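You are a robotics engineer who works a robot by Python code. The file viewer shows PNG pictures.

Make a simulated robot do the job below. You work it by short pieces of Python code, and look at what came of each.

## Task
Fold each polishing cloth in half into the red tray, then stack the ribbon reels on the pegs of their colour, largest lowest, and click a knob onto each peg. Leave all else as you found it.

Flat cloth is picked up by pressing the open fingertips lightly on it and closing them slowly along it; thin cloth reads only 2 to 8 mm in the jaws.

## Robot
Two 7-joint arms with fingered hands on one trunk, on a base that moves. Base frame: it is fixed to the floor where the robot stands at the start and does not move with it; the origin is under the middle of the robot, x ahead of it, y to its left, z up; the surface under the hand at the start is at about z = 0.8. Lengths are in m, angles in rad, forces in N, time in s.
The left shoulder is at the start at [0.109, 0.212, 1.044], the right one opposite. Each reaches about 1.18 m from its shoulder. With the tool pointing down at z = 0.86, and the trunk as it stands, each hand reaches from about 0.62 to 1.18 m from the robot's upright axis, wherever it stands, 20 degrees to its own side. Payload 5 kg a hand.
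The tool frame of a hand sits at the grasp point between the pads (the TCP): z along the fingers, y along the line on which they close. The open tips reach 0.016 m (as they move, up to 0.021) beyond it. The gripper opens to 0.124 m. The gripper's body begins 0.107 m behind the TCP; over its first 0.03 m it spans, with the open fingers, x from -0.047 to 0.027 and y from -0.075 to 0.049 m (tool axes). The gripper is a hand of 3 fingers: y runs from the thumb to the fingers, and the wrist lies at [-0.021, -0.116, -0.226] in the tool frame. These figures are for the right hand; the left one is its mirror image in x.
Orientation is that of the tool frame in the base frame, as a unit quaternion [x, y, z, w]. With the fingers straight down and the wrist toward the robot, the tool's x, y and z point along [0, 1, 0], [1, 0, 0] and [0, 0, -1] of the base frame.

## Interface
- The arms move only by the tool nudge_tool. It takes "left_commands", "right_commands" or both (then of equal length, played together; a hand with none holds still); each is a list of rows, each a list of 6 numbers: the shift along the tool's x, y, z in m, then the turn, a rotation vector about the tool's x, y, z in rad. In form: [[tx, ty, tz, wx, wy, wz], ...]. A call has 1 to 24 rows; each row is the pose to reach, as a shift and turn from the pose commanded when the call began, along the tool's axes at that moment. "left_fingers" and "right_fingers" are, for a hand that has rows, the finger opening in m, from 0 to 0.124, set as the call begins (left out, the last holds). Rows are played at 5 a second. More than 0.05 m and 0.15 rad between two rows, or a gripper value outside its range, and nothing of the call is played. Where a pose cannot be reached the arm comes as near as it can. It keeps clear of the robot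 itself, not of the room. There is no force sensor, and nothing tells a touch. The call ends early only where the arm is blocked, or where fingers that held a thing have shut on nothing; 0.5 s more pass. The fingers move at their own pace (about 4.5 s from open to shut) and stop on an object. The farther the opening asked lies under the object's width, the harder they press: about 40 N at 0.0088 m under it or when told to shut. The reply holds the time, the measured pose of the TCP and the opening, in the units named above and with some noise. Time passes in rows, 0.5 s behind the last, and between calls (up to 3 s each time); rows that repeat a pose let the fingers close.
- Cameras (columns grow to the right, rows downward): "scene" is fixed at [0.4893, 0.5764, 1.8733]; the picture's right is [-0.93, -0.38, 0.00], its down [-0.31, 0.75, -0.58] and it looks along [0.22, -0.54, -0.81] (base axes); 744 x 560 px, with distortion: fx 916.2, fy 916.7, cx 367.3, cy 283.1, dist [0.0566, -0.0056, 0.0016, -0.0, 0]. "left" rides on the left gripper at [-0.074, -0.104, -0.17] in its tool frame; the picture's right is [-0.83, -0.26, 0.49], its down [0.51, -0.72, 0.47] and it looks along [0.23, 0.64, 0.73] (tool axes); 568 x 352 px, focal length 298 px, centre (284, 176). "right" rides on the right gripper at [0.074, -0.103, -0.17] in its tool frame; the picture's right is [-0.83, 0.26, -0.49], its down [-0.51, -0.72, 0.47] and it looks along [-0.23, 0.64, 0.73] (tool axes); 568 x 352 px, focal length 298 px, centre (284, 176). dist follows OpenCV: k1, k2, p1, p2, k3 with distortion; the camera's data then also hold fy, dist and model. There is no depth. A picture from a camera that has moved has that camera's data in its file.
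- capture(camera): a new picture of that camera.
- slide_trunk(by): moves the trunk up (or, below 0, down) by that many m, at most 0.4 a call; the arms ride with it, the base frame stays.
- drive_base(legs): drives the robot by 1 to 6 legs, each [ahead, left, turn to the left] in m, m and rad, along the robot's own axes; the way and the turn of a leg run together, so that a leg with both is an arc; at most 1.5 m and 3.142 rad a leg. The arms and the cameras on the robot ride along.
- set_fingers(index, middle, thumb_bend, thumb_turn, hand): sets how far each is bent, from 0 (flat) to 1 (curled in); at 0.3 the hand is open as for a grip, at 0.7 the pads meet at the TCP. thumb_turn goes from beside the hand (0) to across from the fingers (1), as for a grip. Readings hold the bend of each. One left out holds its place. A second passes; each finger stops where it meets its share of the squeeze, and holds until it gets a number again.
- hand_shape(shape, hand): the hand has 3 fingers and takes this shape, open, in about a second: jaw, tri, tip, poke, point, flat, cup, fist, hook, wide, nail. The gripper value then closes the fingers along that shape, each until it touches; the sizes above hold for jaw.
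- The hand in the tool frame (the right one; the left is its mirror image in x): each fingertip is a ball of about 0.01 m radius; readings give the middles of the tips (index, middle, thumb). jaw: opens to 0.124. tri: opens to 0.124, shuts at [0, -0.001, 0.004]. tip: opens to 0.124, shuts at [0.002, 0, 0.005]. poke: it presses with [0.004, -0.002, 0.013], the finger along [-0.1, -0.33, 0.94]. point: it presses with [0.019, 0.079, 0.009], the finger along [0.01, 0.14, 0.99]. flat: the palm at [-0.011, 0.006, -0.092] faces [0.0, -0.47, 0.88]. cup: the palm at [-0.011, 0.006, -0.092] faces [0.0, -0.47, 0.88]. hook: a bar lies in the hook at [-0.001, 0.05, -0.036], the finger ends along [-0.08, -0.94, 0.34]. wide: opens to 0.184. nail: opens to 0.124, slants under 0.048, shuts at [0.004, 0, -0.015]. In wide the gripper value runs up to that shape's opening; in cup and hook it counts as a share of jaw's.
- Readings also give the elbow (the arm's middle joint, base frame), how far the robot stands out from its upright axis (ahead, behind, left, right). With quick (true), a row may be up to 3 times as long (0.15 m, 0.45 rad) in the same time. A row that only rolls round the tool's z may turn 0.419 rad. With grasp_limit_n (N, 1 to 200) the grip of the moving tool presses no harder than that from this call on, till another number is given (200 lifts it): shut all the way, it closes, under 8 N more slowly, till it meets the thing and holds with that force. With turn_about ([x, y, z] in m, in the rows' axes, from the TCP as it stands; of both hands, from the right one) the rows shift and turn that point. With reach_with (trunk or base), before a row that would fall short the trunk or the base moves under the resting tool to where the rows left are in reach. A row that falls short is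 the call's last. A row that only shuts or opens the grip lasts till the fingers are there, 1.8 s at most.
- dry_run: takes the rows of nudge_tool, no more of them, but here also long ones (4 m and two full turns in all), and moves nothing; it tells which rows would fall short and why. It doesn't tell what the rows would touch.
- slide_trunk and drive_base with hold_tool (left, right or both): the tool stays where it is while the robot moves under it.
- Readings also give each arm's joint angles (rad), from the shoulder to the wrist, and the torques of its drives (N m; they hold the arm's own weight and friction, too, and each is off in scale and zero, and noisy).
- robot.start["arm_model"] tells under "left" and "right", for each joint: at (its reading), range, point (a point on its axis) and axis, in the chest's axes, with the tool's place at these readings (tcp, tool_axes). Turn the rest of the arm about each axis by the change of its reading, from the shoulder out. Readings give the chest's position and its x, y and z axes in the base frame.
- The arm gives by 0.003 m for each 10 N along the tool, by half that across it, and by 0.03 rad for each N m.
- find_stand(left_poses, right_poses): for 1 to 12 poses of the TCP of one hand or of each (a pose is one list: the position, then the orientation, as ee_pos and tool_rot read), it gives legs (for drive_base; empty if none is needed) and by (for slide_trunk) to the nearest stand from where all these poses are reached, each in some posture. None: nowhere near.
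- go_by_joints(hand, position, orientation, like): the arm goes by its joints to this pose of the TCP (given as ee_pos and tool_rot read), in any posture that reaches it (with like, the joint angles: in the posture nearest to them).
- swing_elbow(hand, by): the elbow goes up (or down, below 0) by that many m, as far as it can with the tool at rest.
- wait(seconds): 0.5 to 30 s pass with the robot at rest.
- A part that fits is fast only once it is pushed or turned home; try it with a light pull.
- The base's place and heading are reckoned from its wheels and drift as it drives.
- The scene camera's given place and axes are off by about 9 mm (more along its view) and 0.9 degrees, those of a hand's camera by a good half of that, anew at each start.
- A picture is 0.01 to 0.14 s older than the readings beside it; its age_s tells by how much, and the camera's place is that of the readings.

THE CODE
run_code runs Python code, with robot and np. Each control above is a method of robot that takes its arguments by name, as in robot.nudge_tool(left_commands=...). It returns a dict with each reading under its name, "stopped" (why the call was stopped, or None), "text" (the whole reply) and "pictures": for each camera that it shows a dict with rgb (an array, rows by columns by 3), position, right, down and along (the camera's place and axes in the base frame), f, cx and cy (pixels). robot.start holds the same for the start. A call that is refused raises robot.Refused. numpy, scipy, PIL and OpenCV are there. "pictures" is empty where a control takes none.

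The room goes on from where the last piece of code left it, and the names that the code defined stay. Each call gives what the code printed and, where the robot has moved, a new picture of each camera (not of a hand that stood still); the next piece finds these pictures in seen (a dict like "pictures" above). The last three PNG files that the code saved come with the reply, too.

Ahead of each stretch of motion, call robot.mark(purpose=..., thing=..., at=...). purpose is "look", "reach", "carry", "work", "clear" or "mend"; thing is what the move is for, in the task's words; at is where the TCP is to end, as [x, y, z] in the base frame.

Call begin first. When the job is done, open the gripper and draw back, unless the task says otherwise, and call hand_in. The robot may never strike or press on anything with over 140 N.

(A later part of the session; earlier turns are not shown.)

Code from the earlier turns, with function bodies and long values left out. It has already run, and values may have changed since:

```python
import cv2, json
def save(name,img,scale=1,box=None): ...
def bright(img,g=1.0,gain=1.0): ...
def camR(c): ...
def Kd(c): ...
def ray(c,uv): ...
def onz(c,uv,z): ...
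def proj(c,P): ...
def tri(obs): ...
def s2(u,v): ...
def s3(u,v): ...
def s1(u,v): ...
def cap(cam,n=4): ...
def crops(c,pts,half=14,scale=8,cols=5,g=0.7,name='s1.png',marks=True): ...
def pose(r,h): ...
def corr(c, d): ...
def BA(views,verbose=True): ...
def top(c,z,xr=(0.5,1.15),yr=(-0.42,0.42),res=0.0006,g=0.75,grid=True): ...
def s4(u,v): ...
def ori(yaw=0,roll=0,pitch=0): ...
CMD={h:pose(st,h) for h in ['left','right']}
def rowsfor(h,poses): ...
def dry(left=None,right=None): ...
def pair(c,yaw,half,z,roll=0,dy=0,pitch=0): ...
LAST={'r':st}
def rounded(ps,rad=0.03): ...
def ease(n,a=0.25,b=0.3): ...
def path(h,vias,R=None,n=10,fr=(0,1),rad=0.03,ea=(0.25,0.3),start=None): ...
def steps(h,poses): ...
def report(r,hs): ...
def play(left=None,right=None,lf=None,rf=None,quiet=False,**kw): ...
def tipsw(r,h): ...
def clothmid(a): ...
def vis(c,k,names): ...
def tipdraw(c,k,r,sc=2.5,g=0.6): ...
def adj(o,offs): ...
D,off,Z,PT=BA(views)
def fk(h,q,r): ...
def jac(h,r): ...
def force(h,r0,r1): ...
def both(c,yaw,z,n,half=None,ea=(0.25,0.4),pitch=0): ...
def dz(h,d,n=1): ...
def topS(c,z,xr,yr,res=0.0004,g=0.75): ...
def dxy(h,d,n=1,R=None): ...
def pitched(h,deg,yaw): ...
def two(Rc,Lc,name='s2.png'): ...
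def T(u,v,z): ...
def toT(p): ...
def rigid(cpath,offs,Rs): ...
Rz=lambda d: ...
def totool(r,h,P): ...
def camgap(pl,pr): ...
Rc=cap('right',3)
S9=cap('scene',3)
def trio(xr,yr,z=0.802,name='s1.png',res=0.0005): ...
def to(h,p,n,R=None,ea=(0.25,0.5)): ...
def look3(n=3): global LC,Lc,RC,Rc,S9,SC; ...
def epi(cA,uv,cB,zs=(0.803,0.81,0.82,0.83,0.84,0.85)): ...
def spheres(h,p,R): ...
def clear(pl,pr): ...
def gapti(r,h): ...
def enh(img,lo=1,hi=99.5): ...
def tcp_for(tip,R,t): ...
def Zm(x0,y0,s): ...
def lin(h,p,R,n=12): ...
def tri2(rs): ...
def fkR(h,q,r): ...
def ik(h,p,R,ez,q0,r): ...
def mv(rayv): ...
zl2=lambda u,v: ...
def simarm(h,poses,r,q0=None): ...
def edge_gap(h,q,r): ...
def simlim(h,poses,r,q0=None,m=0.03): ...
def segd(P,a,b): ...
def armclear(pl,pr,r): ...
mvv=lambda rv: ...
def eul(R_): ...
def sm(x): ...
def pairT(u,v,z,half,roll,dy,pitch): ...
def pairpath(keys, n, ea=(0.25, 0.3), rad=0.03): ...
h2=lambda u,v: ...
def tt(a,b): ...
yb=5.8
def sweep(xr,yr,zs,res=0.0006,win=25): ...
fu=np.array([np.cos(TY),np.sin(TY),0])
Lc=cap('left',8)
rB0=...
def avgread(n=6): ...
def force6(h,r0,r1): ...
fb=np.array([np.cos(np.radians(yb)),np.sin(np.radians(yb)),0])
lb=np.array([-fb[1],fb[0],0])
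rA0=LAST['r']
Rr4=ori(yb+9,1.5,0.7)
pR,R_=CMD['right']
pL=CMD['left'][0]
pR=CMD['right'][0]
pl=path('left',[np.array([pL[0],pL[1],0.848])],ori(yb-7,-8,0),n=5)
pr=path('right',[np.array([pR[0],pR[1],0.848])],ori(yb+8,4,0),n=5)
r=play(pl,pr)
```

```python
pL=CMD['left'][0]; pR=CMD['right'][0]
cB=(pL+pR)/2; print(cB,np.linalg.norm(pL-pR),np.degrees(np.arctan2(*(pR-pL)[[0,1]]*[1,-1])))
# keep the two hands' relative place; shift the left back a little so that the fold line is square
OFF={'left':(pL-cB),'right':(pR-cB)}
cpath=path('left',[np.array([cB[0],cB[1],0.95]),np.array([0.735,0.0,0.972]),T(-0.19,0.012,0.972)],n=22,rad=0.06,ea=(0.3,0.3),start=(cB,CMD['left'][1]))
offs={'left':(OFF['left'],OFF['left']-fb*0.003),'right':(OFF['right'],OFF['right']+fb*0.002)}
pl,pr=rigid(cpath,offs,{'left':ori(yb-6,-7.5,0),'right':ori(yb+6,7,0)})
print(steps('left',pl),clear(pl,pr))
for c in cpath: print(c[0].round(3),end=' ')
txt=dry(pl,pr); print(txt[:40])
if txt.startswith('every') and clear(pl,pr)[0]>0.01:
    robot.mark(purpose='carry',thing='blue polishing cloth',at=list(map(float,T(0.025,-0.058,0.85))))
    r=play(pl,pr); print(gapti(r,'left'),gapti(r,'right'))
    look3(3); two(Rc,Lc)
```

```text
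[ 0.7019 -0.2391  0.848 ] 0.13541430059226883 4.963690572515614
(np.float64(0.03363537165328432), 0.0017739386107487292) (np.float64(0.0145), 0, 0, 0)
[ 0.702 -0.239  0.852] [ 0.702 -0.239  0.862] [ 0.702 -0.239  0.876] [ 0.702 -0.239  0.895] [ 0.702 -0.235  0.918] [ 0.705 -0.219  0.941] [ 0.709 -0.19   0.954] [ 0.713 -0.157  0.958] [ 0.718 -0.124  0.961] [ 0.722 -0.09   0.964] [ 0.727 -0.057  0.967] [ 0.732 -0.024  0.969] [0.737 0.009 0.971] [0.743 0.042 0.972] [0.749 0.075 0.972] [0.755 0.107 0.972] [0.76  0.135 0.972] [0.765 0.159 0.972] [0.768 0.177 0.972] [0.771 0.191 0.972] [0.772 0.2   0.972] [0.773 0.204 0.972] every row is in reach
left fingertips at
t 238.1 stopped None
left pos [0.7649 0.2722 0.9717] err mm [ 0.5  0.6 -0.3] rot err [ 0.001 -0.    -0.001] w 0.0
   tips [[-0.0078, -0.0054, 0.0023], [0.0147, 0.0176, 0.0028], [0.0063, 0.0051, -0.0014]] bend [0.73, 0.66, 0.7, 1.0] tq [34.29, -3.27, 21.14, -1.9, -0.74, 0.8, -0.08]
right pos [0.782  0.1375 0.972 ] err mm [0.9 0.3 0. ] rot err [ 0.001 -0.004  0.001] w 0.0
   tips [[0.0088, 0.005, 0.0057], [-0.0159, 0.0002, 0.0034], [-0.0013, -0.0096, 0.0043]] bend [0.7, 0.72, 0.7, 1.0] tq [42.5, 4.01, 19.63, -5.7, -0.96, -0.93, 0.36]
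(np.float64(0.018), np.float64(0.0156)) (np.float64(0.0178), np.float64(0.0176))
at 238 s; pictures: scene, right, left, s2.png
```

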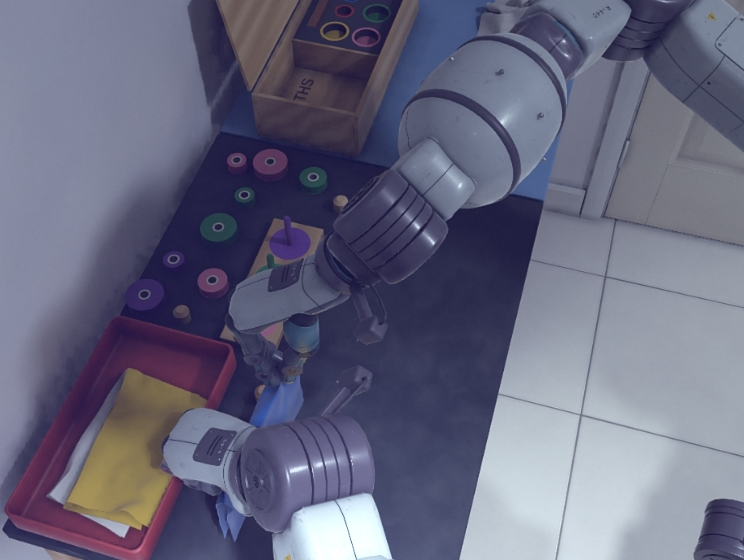

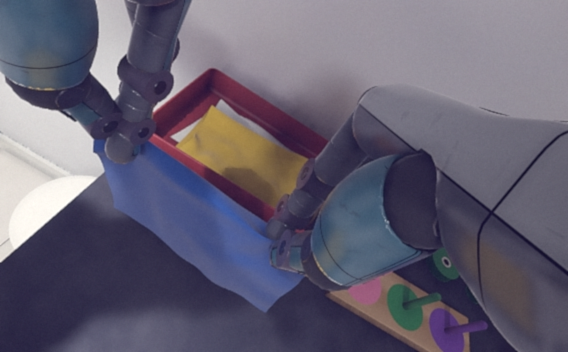

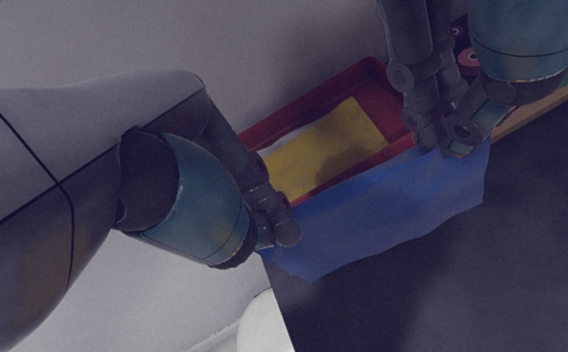

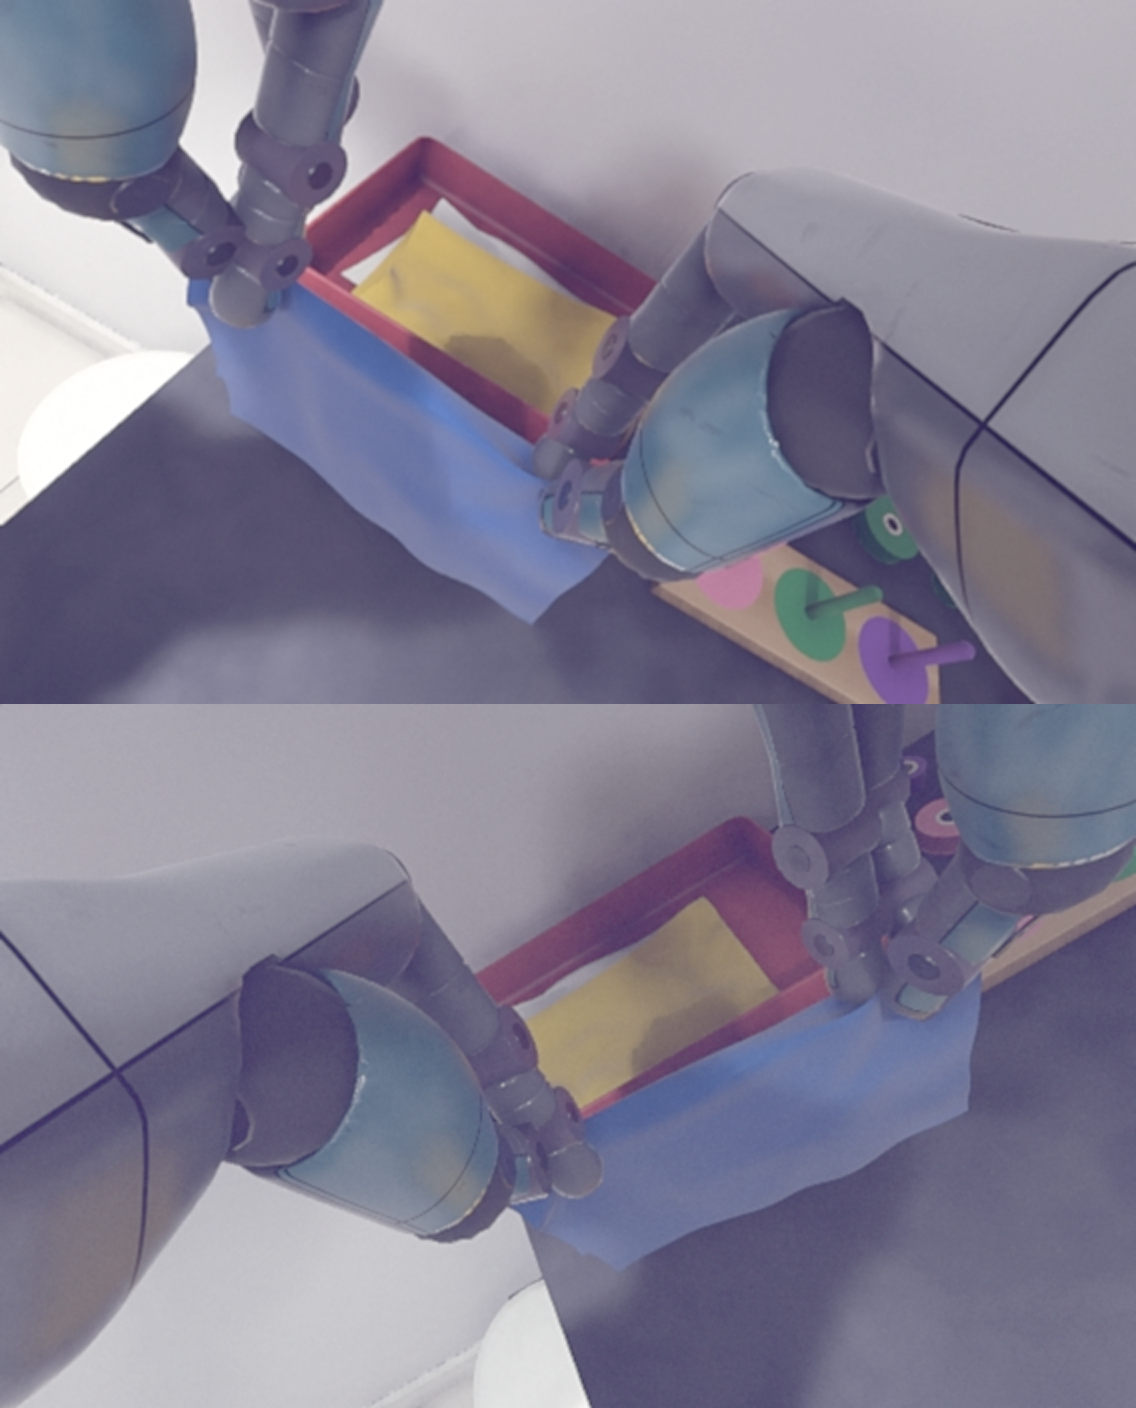

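```python
print('NL',tt((233,413),(622,1270)))
print('NR',tt((532,623),(967,1110)))
print('mid',tt((420,562),(800,1190)))
r=LAST['r']
for h in ['left','right']:
    print(h,[np.r_[toT(w),w[2]].round(4) for w in tipsw(r,h)])
save('s1.png',bright(S9['rgb'],0.7),6,(170,340,340,560))
```

```text
NL (array([-0.1809,  0.095 ,  0.8405]), array([0.0016, 0.0016]))
NR (array([-0.2004, -0.0881,  0.8525]), array([0.0015, 0.0015]))
mid (array([-0.1392, -0.0299,  0.6774]), array([0.0048, 0.0048]))
left [array([-0.1979,  0.0728,  0.9704]), array([-0.1727,  0.0926,  0.967 ]), array([-0.186 ,  0.0862,  0.9723])]
right [array([-0.1838, -0.0455,  0.9674]), array([-0.1859, -0.0707,  0.9667]), array([-0.1972, -0.0572,  0.9675])]
at 238 s; pictures: s1.png
```

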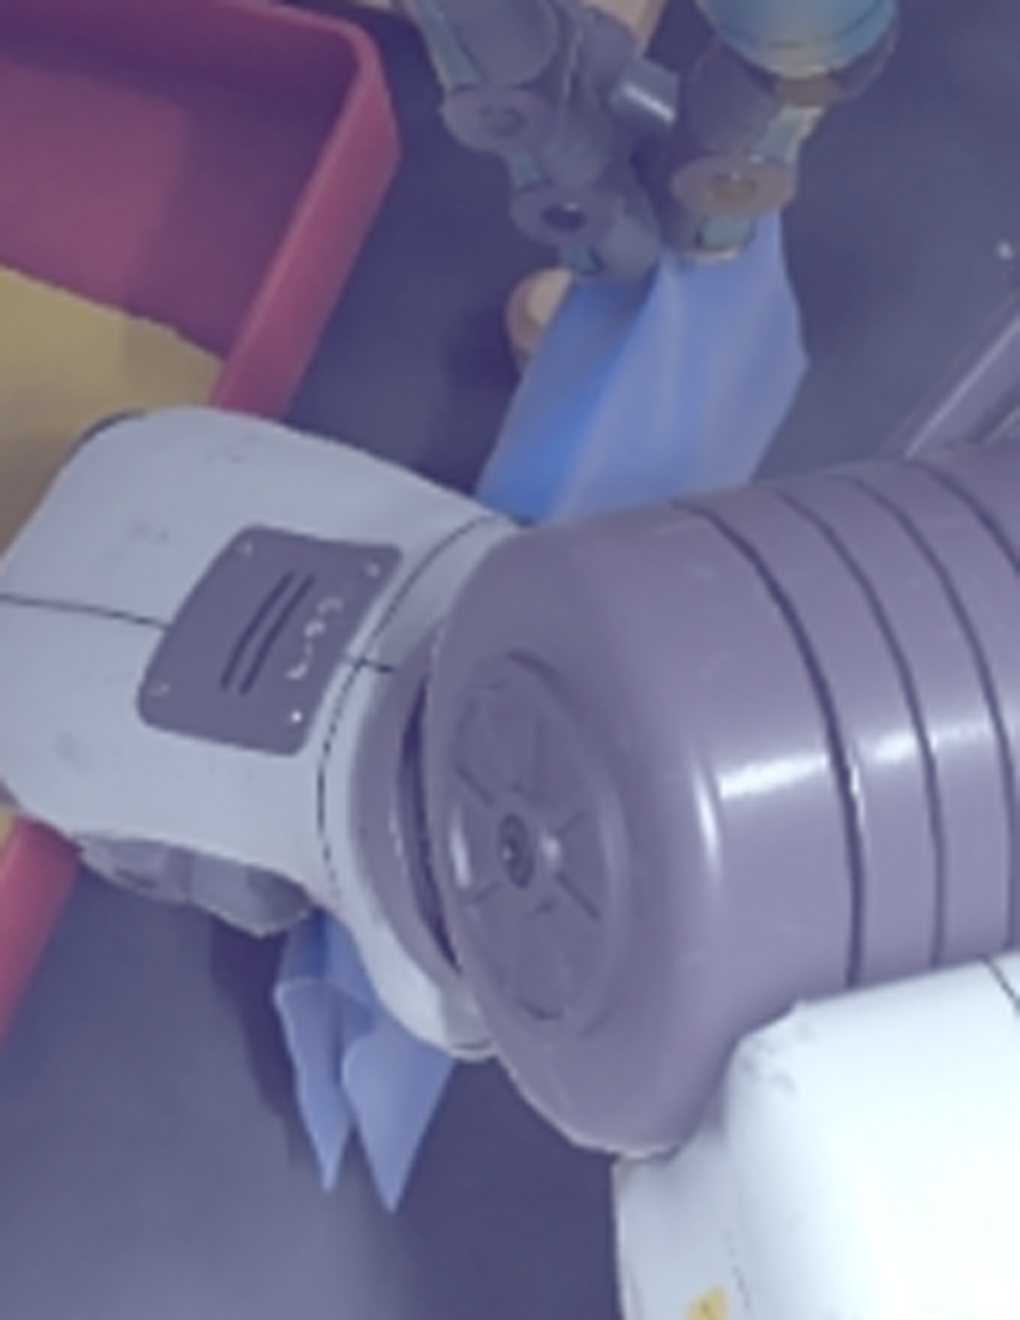

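```python
c0_=T(-0.19,0.012,0.972)
OF={h:CMD[h][0]-c0_ for h in ['left','right']}
cpath=path('left',[T(-0.115,0.018,0.964),T(-0.06,0.02,0.927),T(-0.015,0.02,0.889),T(0.033,0.02,0.853)],n=17,rad=0.03,ea=(0.2,0.35),start=(c0_,CMD['left'][1]))
offs={h:(OF[h],OF[h]) for h in OF}
pl,pr=rigid(cpath,offs,{'left':ori(yb-6,-7.5,-2),'right':ori(yb+6,7,-2)})
print(steps('left',pl),clear(pl,pr))
txt=dry(pl,pr); print(txt[:40])
if txt.startswith('every') and clear(pl,pr)[0]>0.01:
    robot.mark(purpose='work',thing='blue polishing cloth',at=list(map(float,pr[-1][0])))
    r=play(pl,pr); print(gapti(r,'left'),gapti(r,'right'))
    look3(3); two(Rc,Lc); trio((0.86,1.07),(0.04,0.38),0.825,'s1.png',0.0006)
```

```text
(np.float64(0.020538359346166338), 0.004106657063516089) (np.float64(0.016), 0, 0, 0)
every row is in reach
left fingertips at
t 242.6 stopped None
left pos [0.9864 0.3015 0.8536] err mm [0.9 0.2 0.6] rot err [-0.003 -0.004 -0.006] w 0.0
   tips [[-0.0078, -0.0054, 0.0023], [0.0147, 0.0176, 0.0028], [0.0063, 0.0051, -0.0014]] bend [0.73, 0.66, 0.7, 1.0] tq [48.3, 1.84, 21.36, 1.47, -0.38, 1.2, 0.04]
right pos [1.0029 0.1681 0.8537] err mm [0.7 1.2 0.7] rot err [ 0.005 -0.     0.006] w 0.0
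   tips [[0.0098, 0.0049, 0.0057], [-0.0159, 0.0002, 0.0034], [-0.0013, -0.0096, 0.0043]] bend [0.7, 0.72, 0.7, 1.0] tq [53.65, 2.76, 16.04, -2.79, -0.53, -1.38, 0.37]
(np.float64(0.018), np.float64(0.0156)) (np.float64(0.0183), np.float64(0.0176))
at 243 s; pictures: scene, right, left, s2.png, s1.png
```

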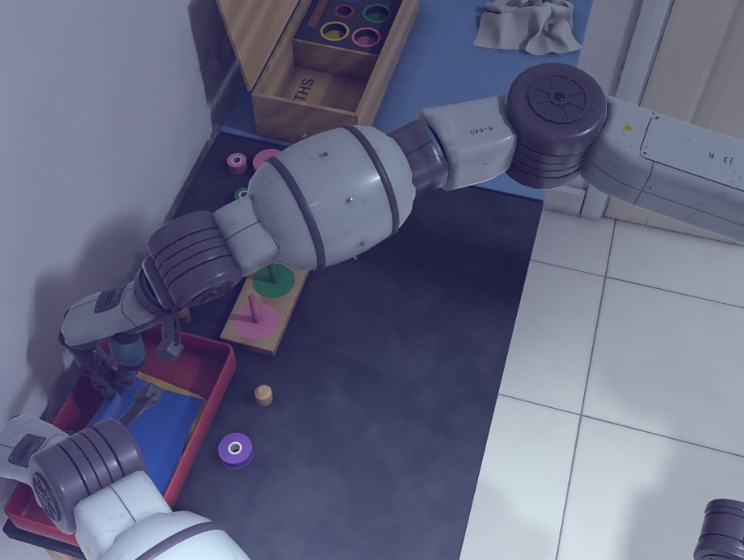

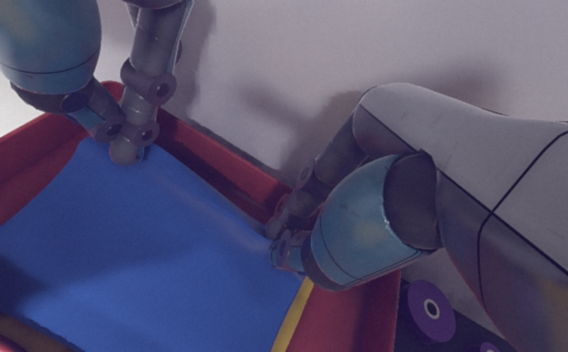

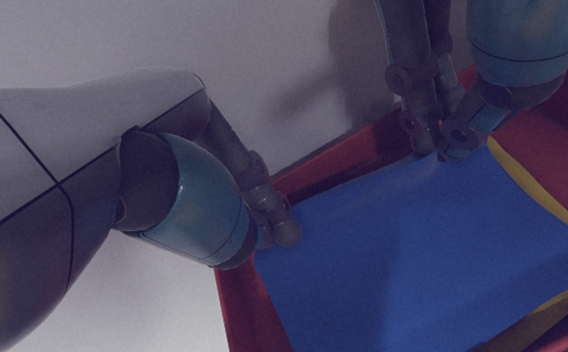

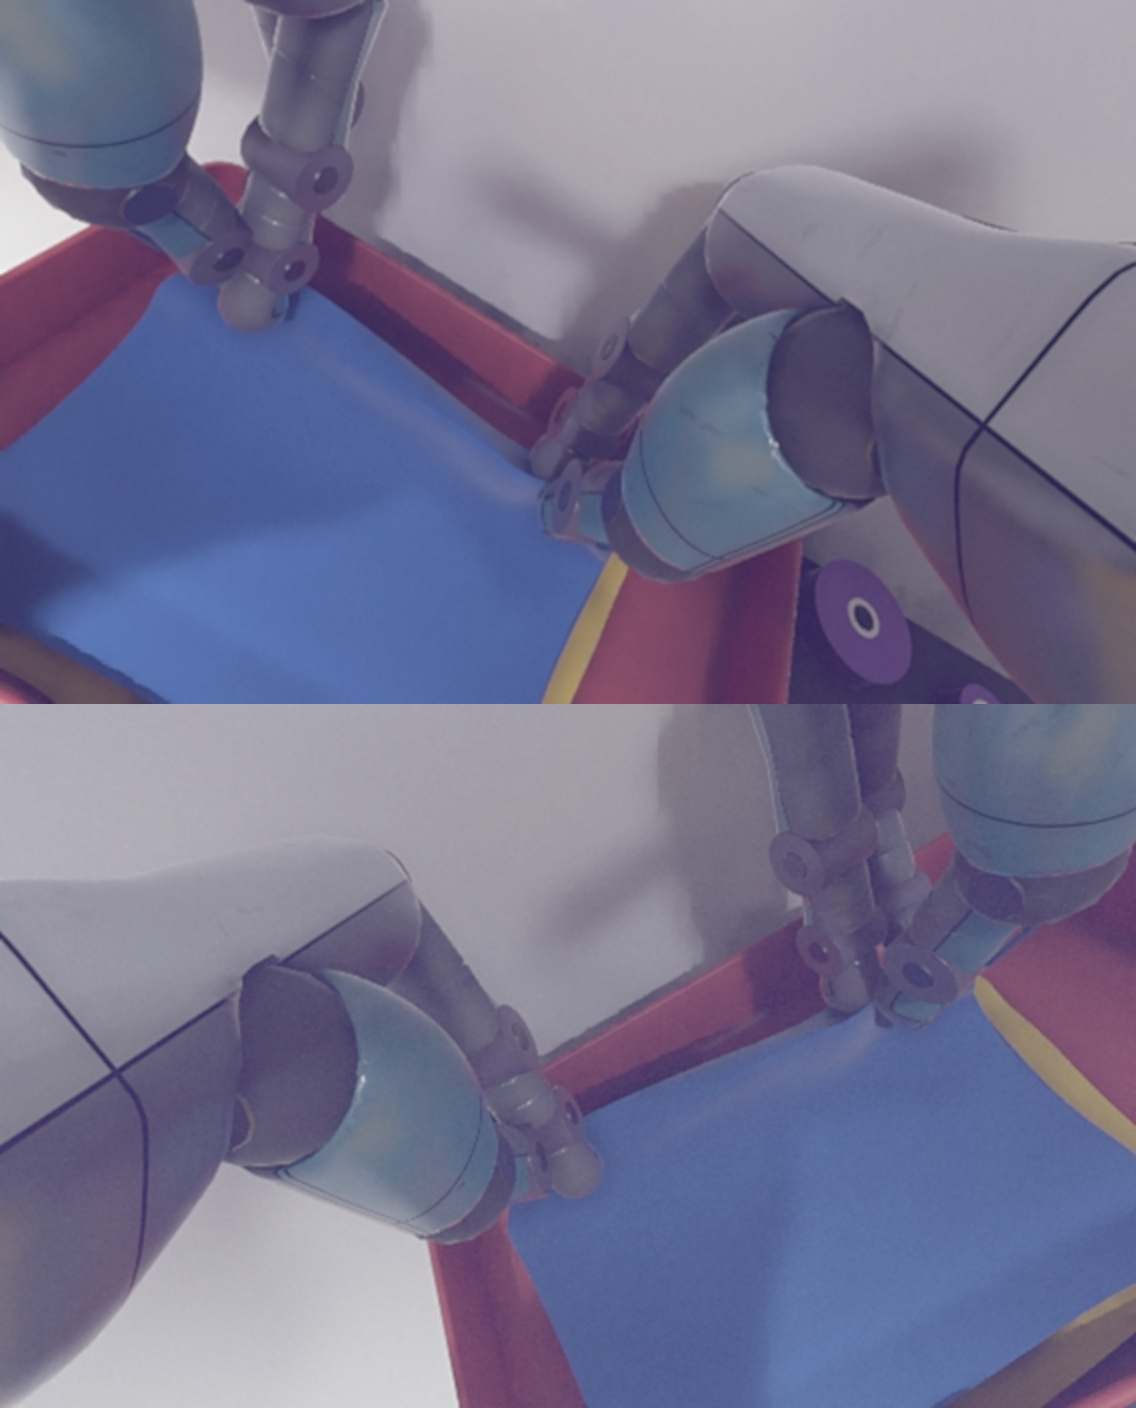

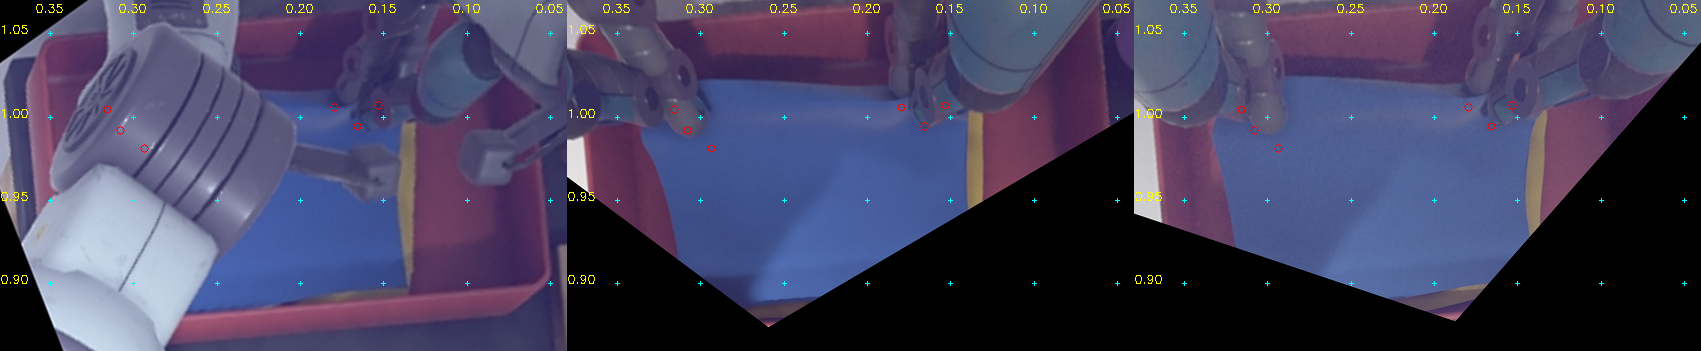

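```python
out={}
for h in ['left','right']:
    p,R_=CMD[h]; p1=p+[0,0,-0.005]
    out[h]=[(p+[0,0,-0.002],R_),(p+[0,0,-0.004],R_),(p1,R_),(p1,R_)]+path(h,[p1+[0,0,0.035],p1-fu*0.06+[0,0,0.06]],n=7,rad=0.025,ea=(0.4,0.35),start=(p1,R_))
robot.mark(purpose='clear',thing='blue polishing cloth',at=list(map(float,out['right'][-1][0])))
r=play(out['left'],out['right'],lf=0.017,rf=0.017)
look3(4); two(Rc,Lc); trio((0.86,1.07),(0.04,0.38),0.822,'s1.png',0.0006)
```

```text
t 245.3 stopped None
left pos [0.9263 0.2959 0.9082] err mm [0.5 0.5 0.2] rot err [-0.003 -0.007 -0.003] w 0.0155
   tips [[-0.0089, 0.0177, 0.0055], [0.0164, 0.0181, 0.0047], [0.0, -0.0205, 0.0039]] bend [0.64, 0.64, 0.65, 1.0] tq [43.65, -0.73, 21.99, 0.31, -0.36, 1.04, -0.08]
right pos [0.9426 0.162  0.9077] err mm [ 0.1  1.  -0.3] rot err [ 0.001 -0.002  0.003] w 0.0178
   tips [[0.008, 0.0182, 0.0049], [-0.0156, 0.0188, 0.0046], [-0.0003, -0.0199, 0.0025]] bend [0.65, 0.64, 0.64, 1.0] tq [51.31, 4.69, 19.22, -4.7, -0.62, -1.04, 0.3]
at 245 s; pictures: scene, right, left, s2.png, s1.png
```

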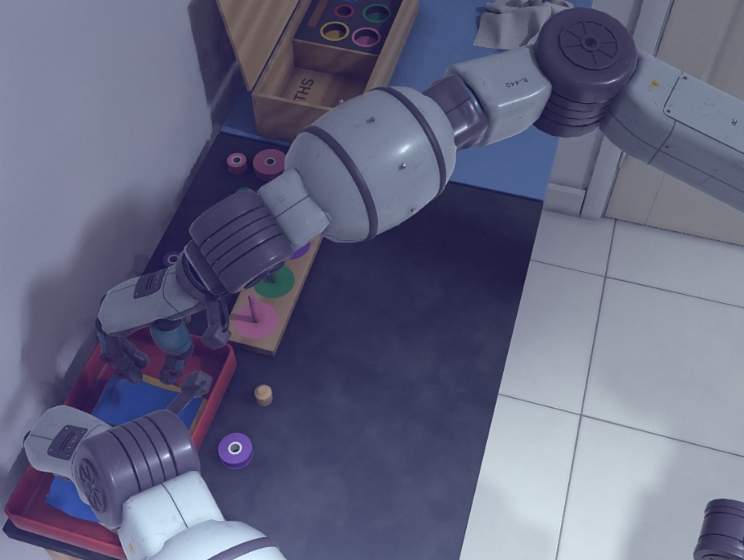

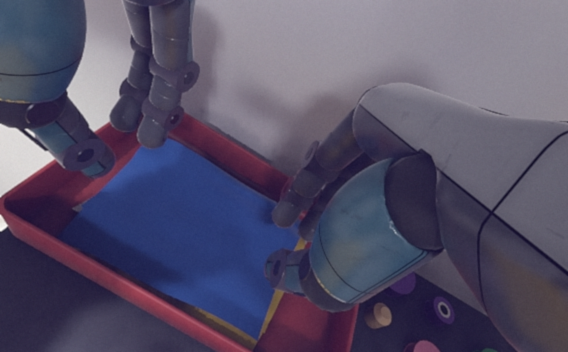

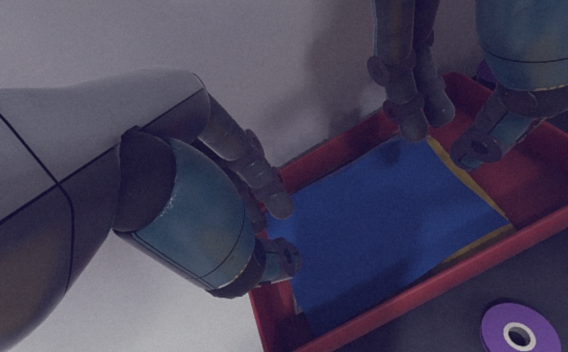

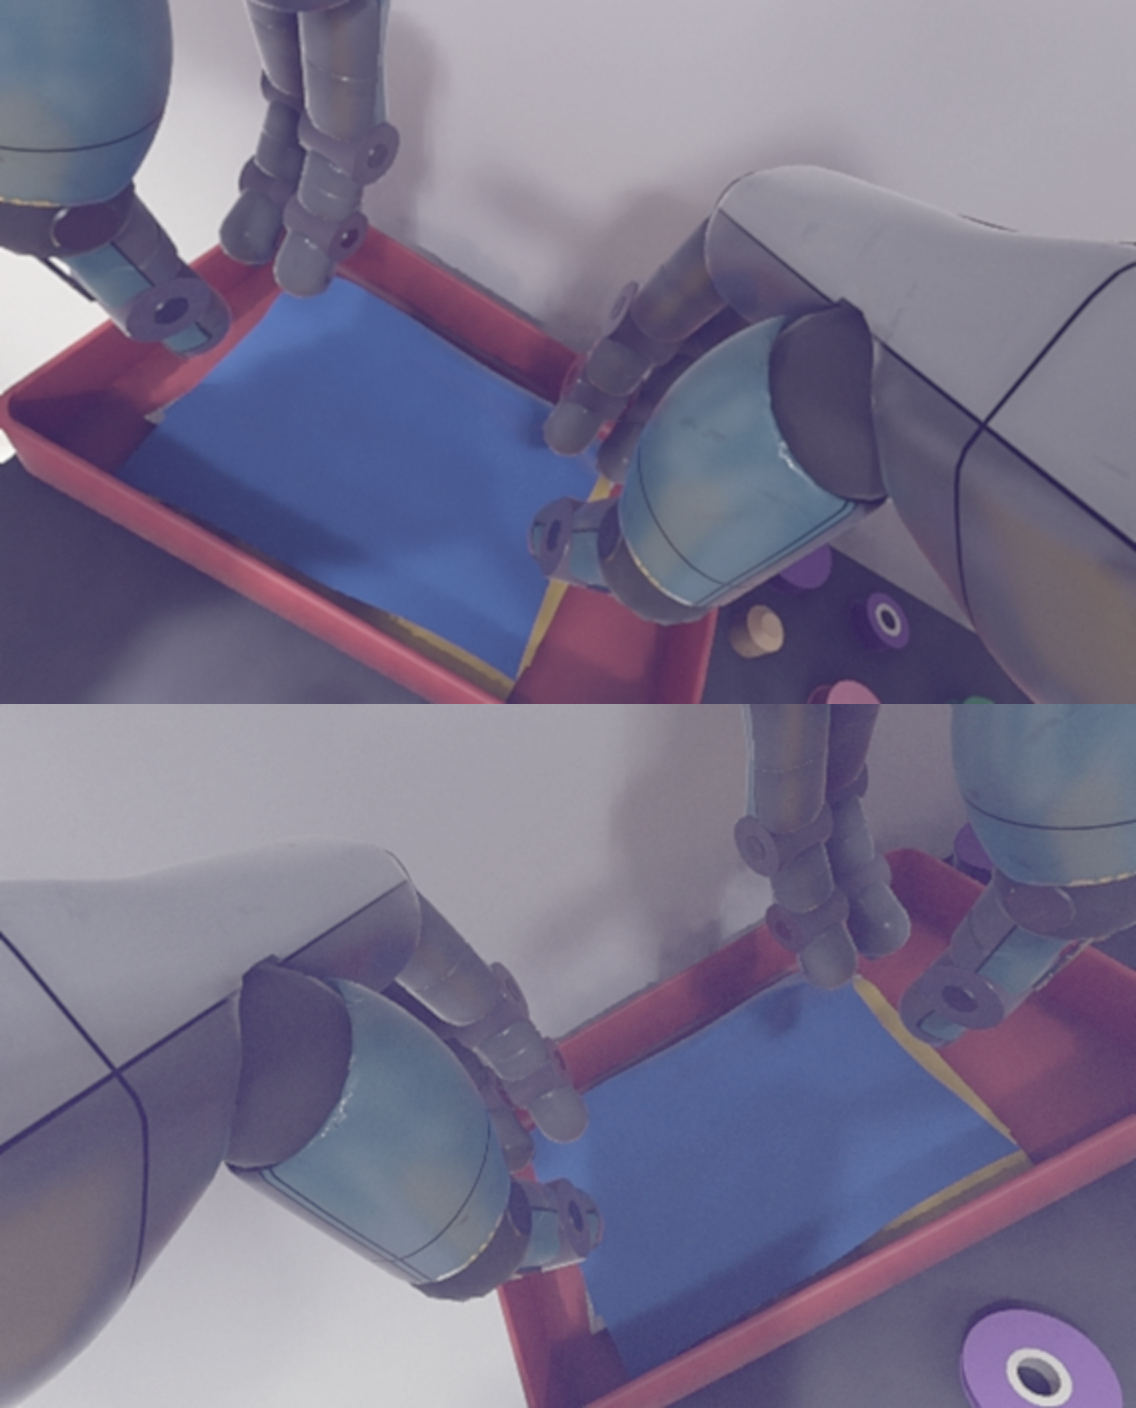

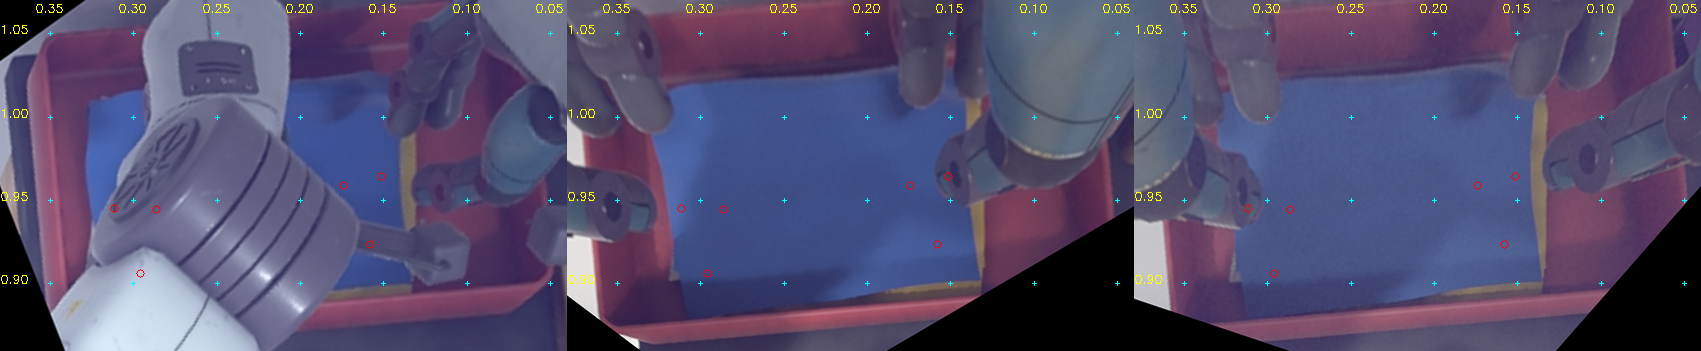

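```python
Rc=cap('right',12);Lc=cap('left',12);RC=corr(Rc,D['right']);LC=corr(Lc,D['left'])
a=cv2.resize(enh(Rc['rgb'][170:280,30:160]),None,fx=6,fy=6,interpolation=cv2.INTER_CUBIC)
b=cv2.resize(enh(Lc['rgb'][242:352,260:390]),None,fx=6,fy=6,interpolation=cv2.INTER_CUBIC)
c=cv2.resize(enh(Rc['rgb'][262:352,170:300]),None,fx=6,fy=6,interpolation=cv2.INTER_CUBIC)
d=cv2.resize(enh(Lc['rgb'][180:270,420:550]),None,fx=6,fy=6,interpolation=cv2.INTER_CUBIC)
save('s1.png',np.vstack([np.hstack([a,b]),np.hstack([c,d])]))
```

```text
at 245 s; pictures: s1.png
```

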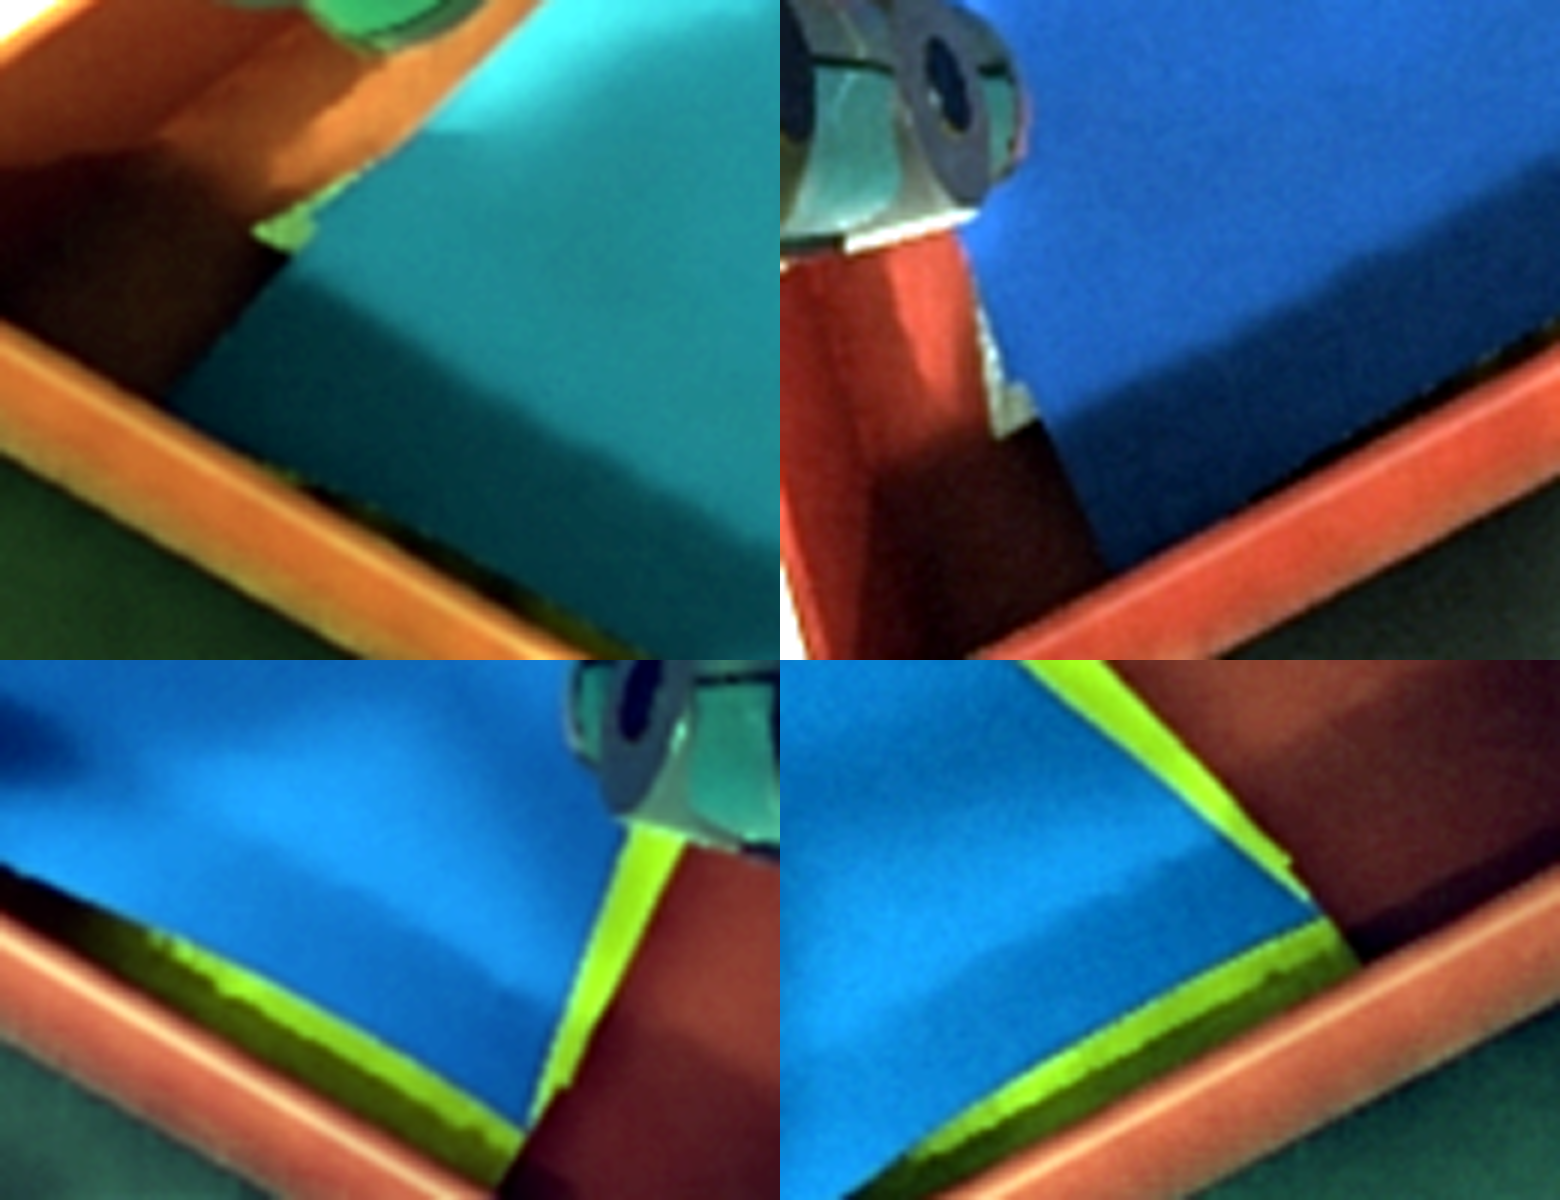

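```python
za=Zm(30,170,6); zb=Zm(260,242,6); zc=Zm(170,262,6); zd=Zm(420,180,6)
def t2(a,b):
    p,e=tri([(RC,a),(LC,b)]); return np.r_[toT(p),p[2]].round(4),np.round(e,4)
print('lowerL',t2(za(305,212),zb(228,383)))
print('topL',t2(za(168,400),zb(332,572)))
print('whiteL',t2(za(252,232),zb(217,440)))
print('topR',t2(zc(527,1132-660),zd(1322-780,913-660)))
print('yellow lower R',t2(zc(570,1086-660),zd(1292-780,860-660)))
for z in (0.81,0.82): print(z,toT(onz(RC,za(305,212),z)).round(4),toT(onz(LC,zb(228,383),z)).round(4),toT(onz(RC,za(168,400),z)).round(4),toT(onz(LC,zb(332,572),z)).round(4))
```

```text
lowerL (array([-0.0408,  0.1157,  0.8104]), array([0.0001, 0.0001]))
topL (array([-0.0674,  0.1148,  0.7964]), array([0.0002, 0.0002]))
whiteL (array([-0.0438,  0.123 ,  0.8009]), array([0.0003, 0.0003]))
topR (array([-0.0644, -0.0769,  0.8064]), array([0., 0.]))
yellow lower R (array([-0.0553, -0.0812,  0.8033]), array([0.0001, 0.0001]))
0.81 [-0.0406  0.1159] [-0.0408  0.1158] [-0.071  0.109] [-0.071   0.1117]
0.82 [-0.0442  0.1115] [-0.0446  0.1134] [-0.0735  0.1048] [-0.0737  0.1094]
at 245 s; pictures: none, as the robot has not moved
```

```python
r0=LAST['r']
tf=np.array(r0['left_fingertips']); tm=(tf[0]+tf[1])/2
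Rs=ori(3,0,16)
pS=tcp_for(T(-0.016,0.083,0.8185),Rs,tm)
print([np.r_[toT(pS+Rs@t),(pS+Rs@t)[2]].round(4) for t in tf])
HZ=0.8975; YR=8.0
Rg=ori(YR,0,0); pg=np.array([1.0175,-0.128,HZ])+Rg@np.array([0.002,0,0])
pr=path('right',[np.array([0.975,0.03,0.915]),pg],Rg,n=12,rad=0.06,fr=(0.1,1))
pl=[CMD['left']]*2+path('left',[pS+[0,0,0.04],pS],Rs,n=10,fr=(0,0.7),rad=0.03,ea=(0.3,0.6))
print(steps('left',pl),steps('right',pr),clear(pl,pr))
txt=dry(pl,pr); print(txt[:40])
if txt.startswith('every') and clear(pl,pr)[0]>0.01:
    robot.mark(purpose='reach',thing='blue polishing cloth (left hand), large green ribbon reel (right hand)',at=list(map(float,pS)))
    r=play(pl,pr,rf=0.066); rS=r
    look3(6); two(Rc,Lc)
    save('s1.png',top(LC,0.815,(0.86,1.06),(0.09,0.36),0.0003,0.6))
```

```text
[array([-0.0169,  0.0704,  0.8182]), array([-0.0151,  0.0956,  0.8188]), array([-0.0527,  0.0809,  0.8302])]
(np.float64(0.01411029053362297), 0.08567996020867341) (np.float64(0.033336288109540424), 0.017719964901736093) (np.float64(0.0238), 0, 0, 0)
every row is in reach
left fingertips at
t 248.3 stopped None
left pos [0.9247 0.2878 0.8284] err mm [0.8 0.3 0.1] rot err [ 0.    -0.008 -0.002] w 0.0155
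   tips [[-0.0089, 0.0177, 0.0055], [0.0164, 0.0181, 0.0047], [0.0, -0.0205, 0.0039]] bend [0.64, 0.64, 0.65, 1.0] tq [48.29, -0.47, 20.7, 0.21, -0.33, 0.72, -0.05]
right pos [ 1.0184 -0.1245  0.8977] err mm [1.2 1.5 0.2] rot err [0.003 0.    0.003] w 0.064
   tips [[0.0077, 0.0429, 0.0051], [-0.0158, 0.0432, 0.0054], [0.0, -0.0435, 0.0041]] bend [0.49, 0.49, 0.5, 1.0] tq [51.02, -0.57, 17.91, -3.17, -0.49, -1.28, 0.35]
at 248 s; pictures: scene, right, left, s2.png, s1.png
```

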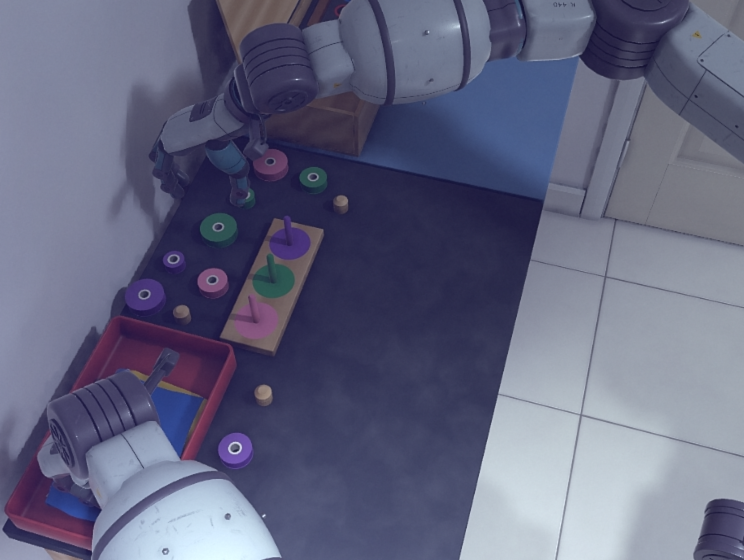

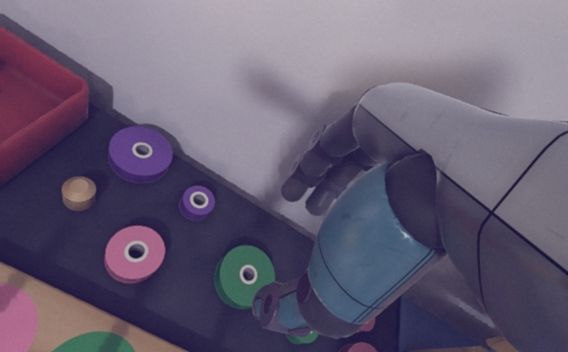

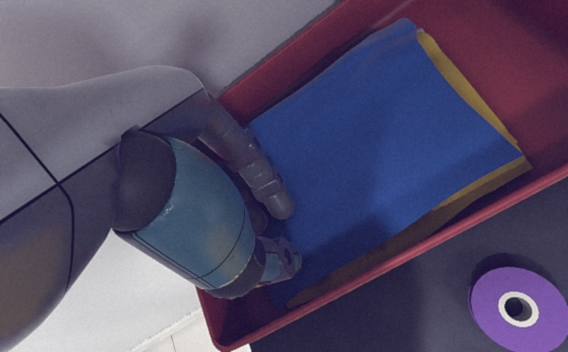

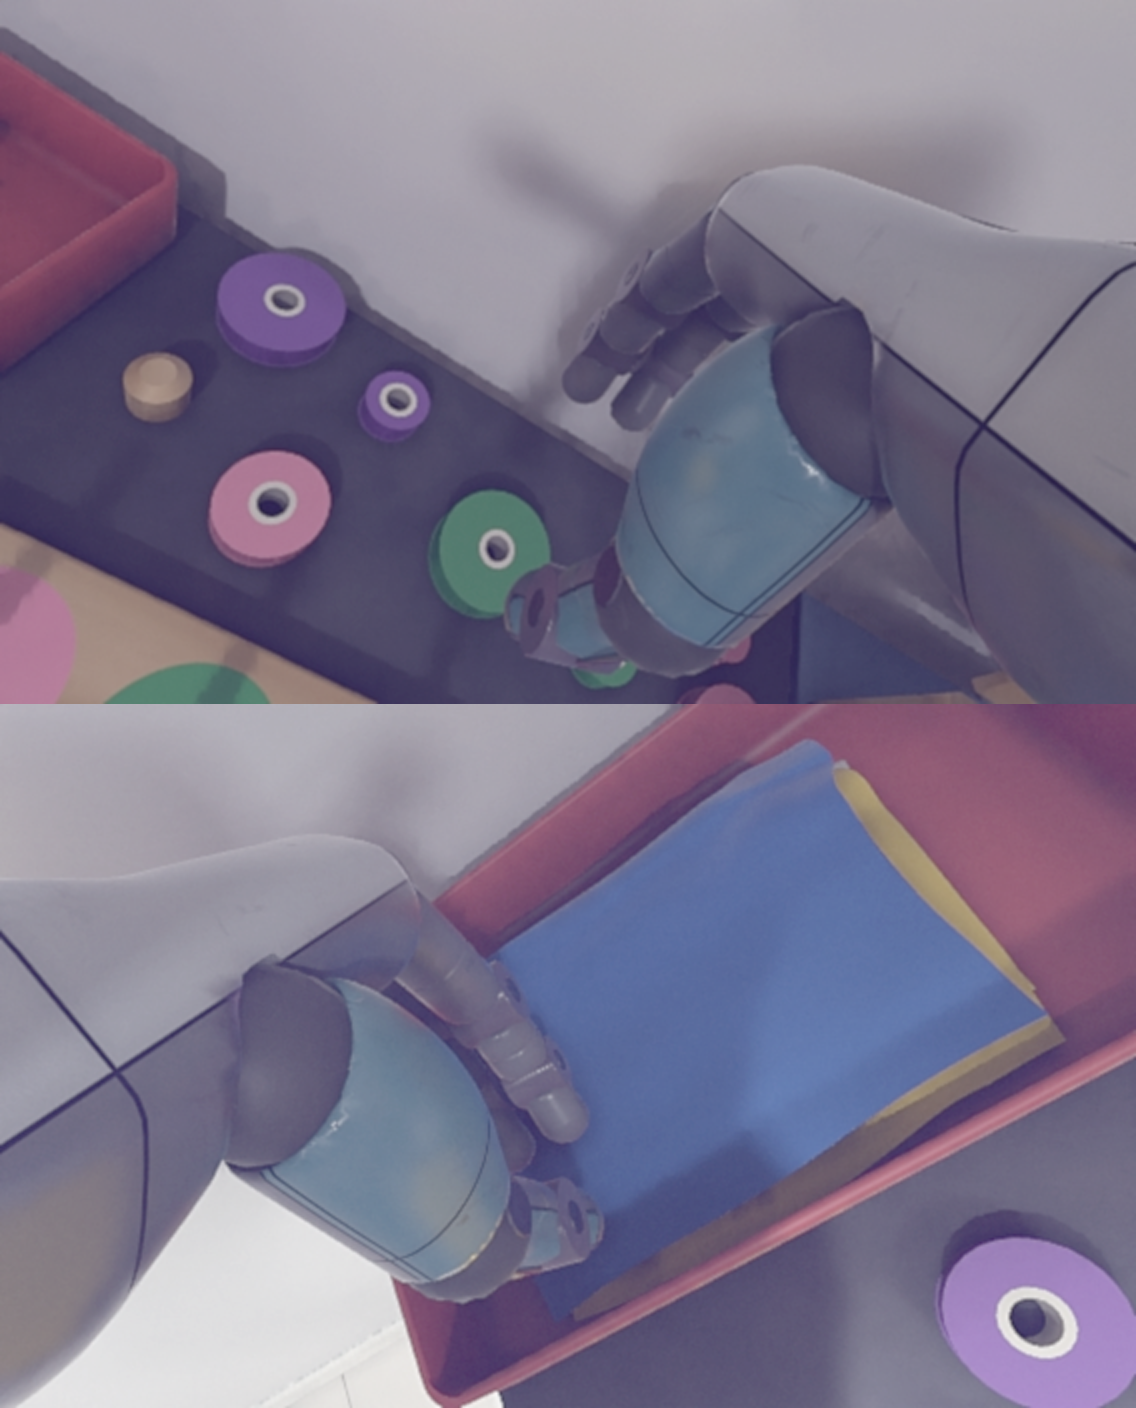

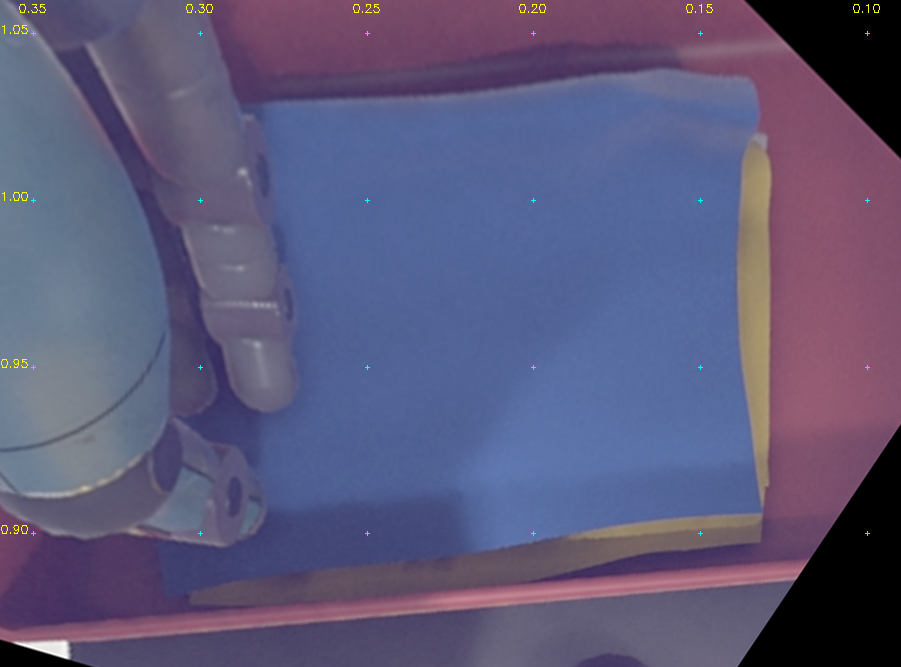

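```python
LCa=LC; Rgl=Rc; RCgl=RC; rGL=r
p,R_=CMD['left']
pl=[(p+fu*a+[0,0,b],R_) for a,b in [(0,-0.002),(0.003,-0.0025),(0.008,-0.0022),(0.013,-0.002),(0.017,-0.0017),(0.020,-0.0015)]]
robot.mark(purpose='work',thing='blue polishing cloth',at=list(map(float,pl[-1][0])))
r=play(pl); print(force('left',rS,r).round(2))
Lc=cap('left',6); LC=corr(Lc,D['left']); S22=cap('scene',4)
save('s1.png',np.hstack([top(LCa,0.812,(0.86,1.06),(0.10,0.35),0.0003,0.5),top(LC,0.812,(0.86,1.06),(0.10,0.35),0.0003,0.5)]))
```

```text
t 249.8 stopped None
left pos [0.9445 0.2899 0.8263] err mm [ 0.7  0.5 -0.5] rot err [-0.    -0.005 -0.004] w 0.0155
   tips [[-0.0089, 0.0177, 0.0055], [0.0164, 0.0181, 0.0047], [0.0, -0.0205, 0.0039]] bend [0.64, 0.64, 0.65, 1.0] tq [50.2, 1.07, 20.99, 1.18, -0.31, 0.73, -0.05]
[ 1.08 -0.7  -2.3 ]
at 250 s; pictures: scene, left, s1.png
```

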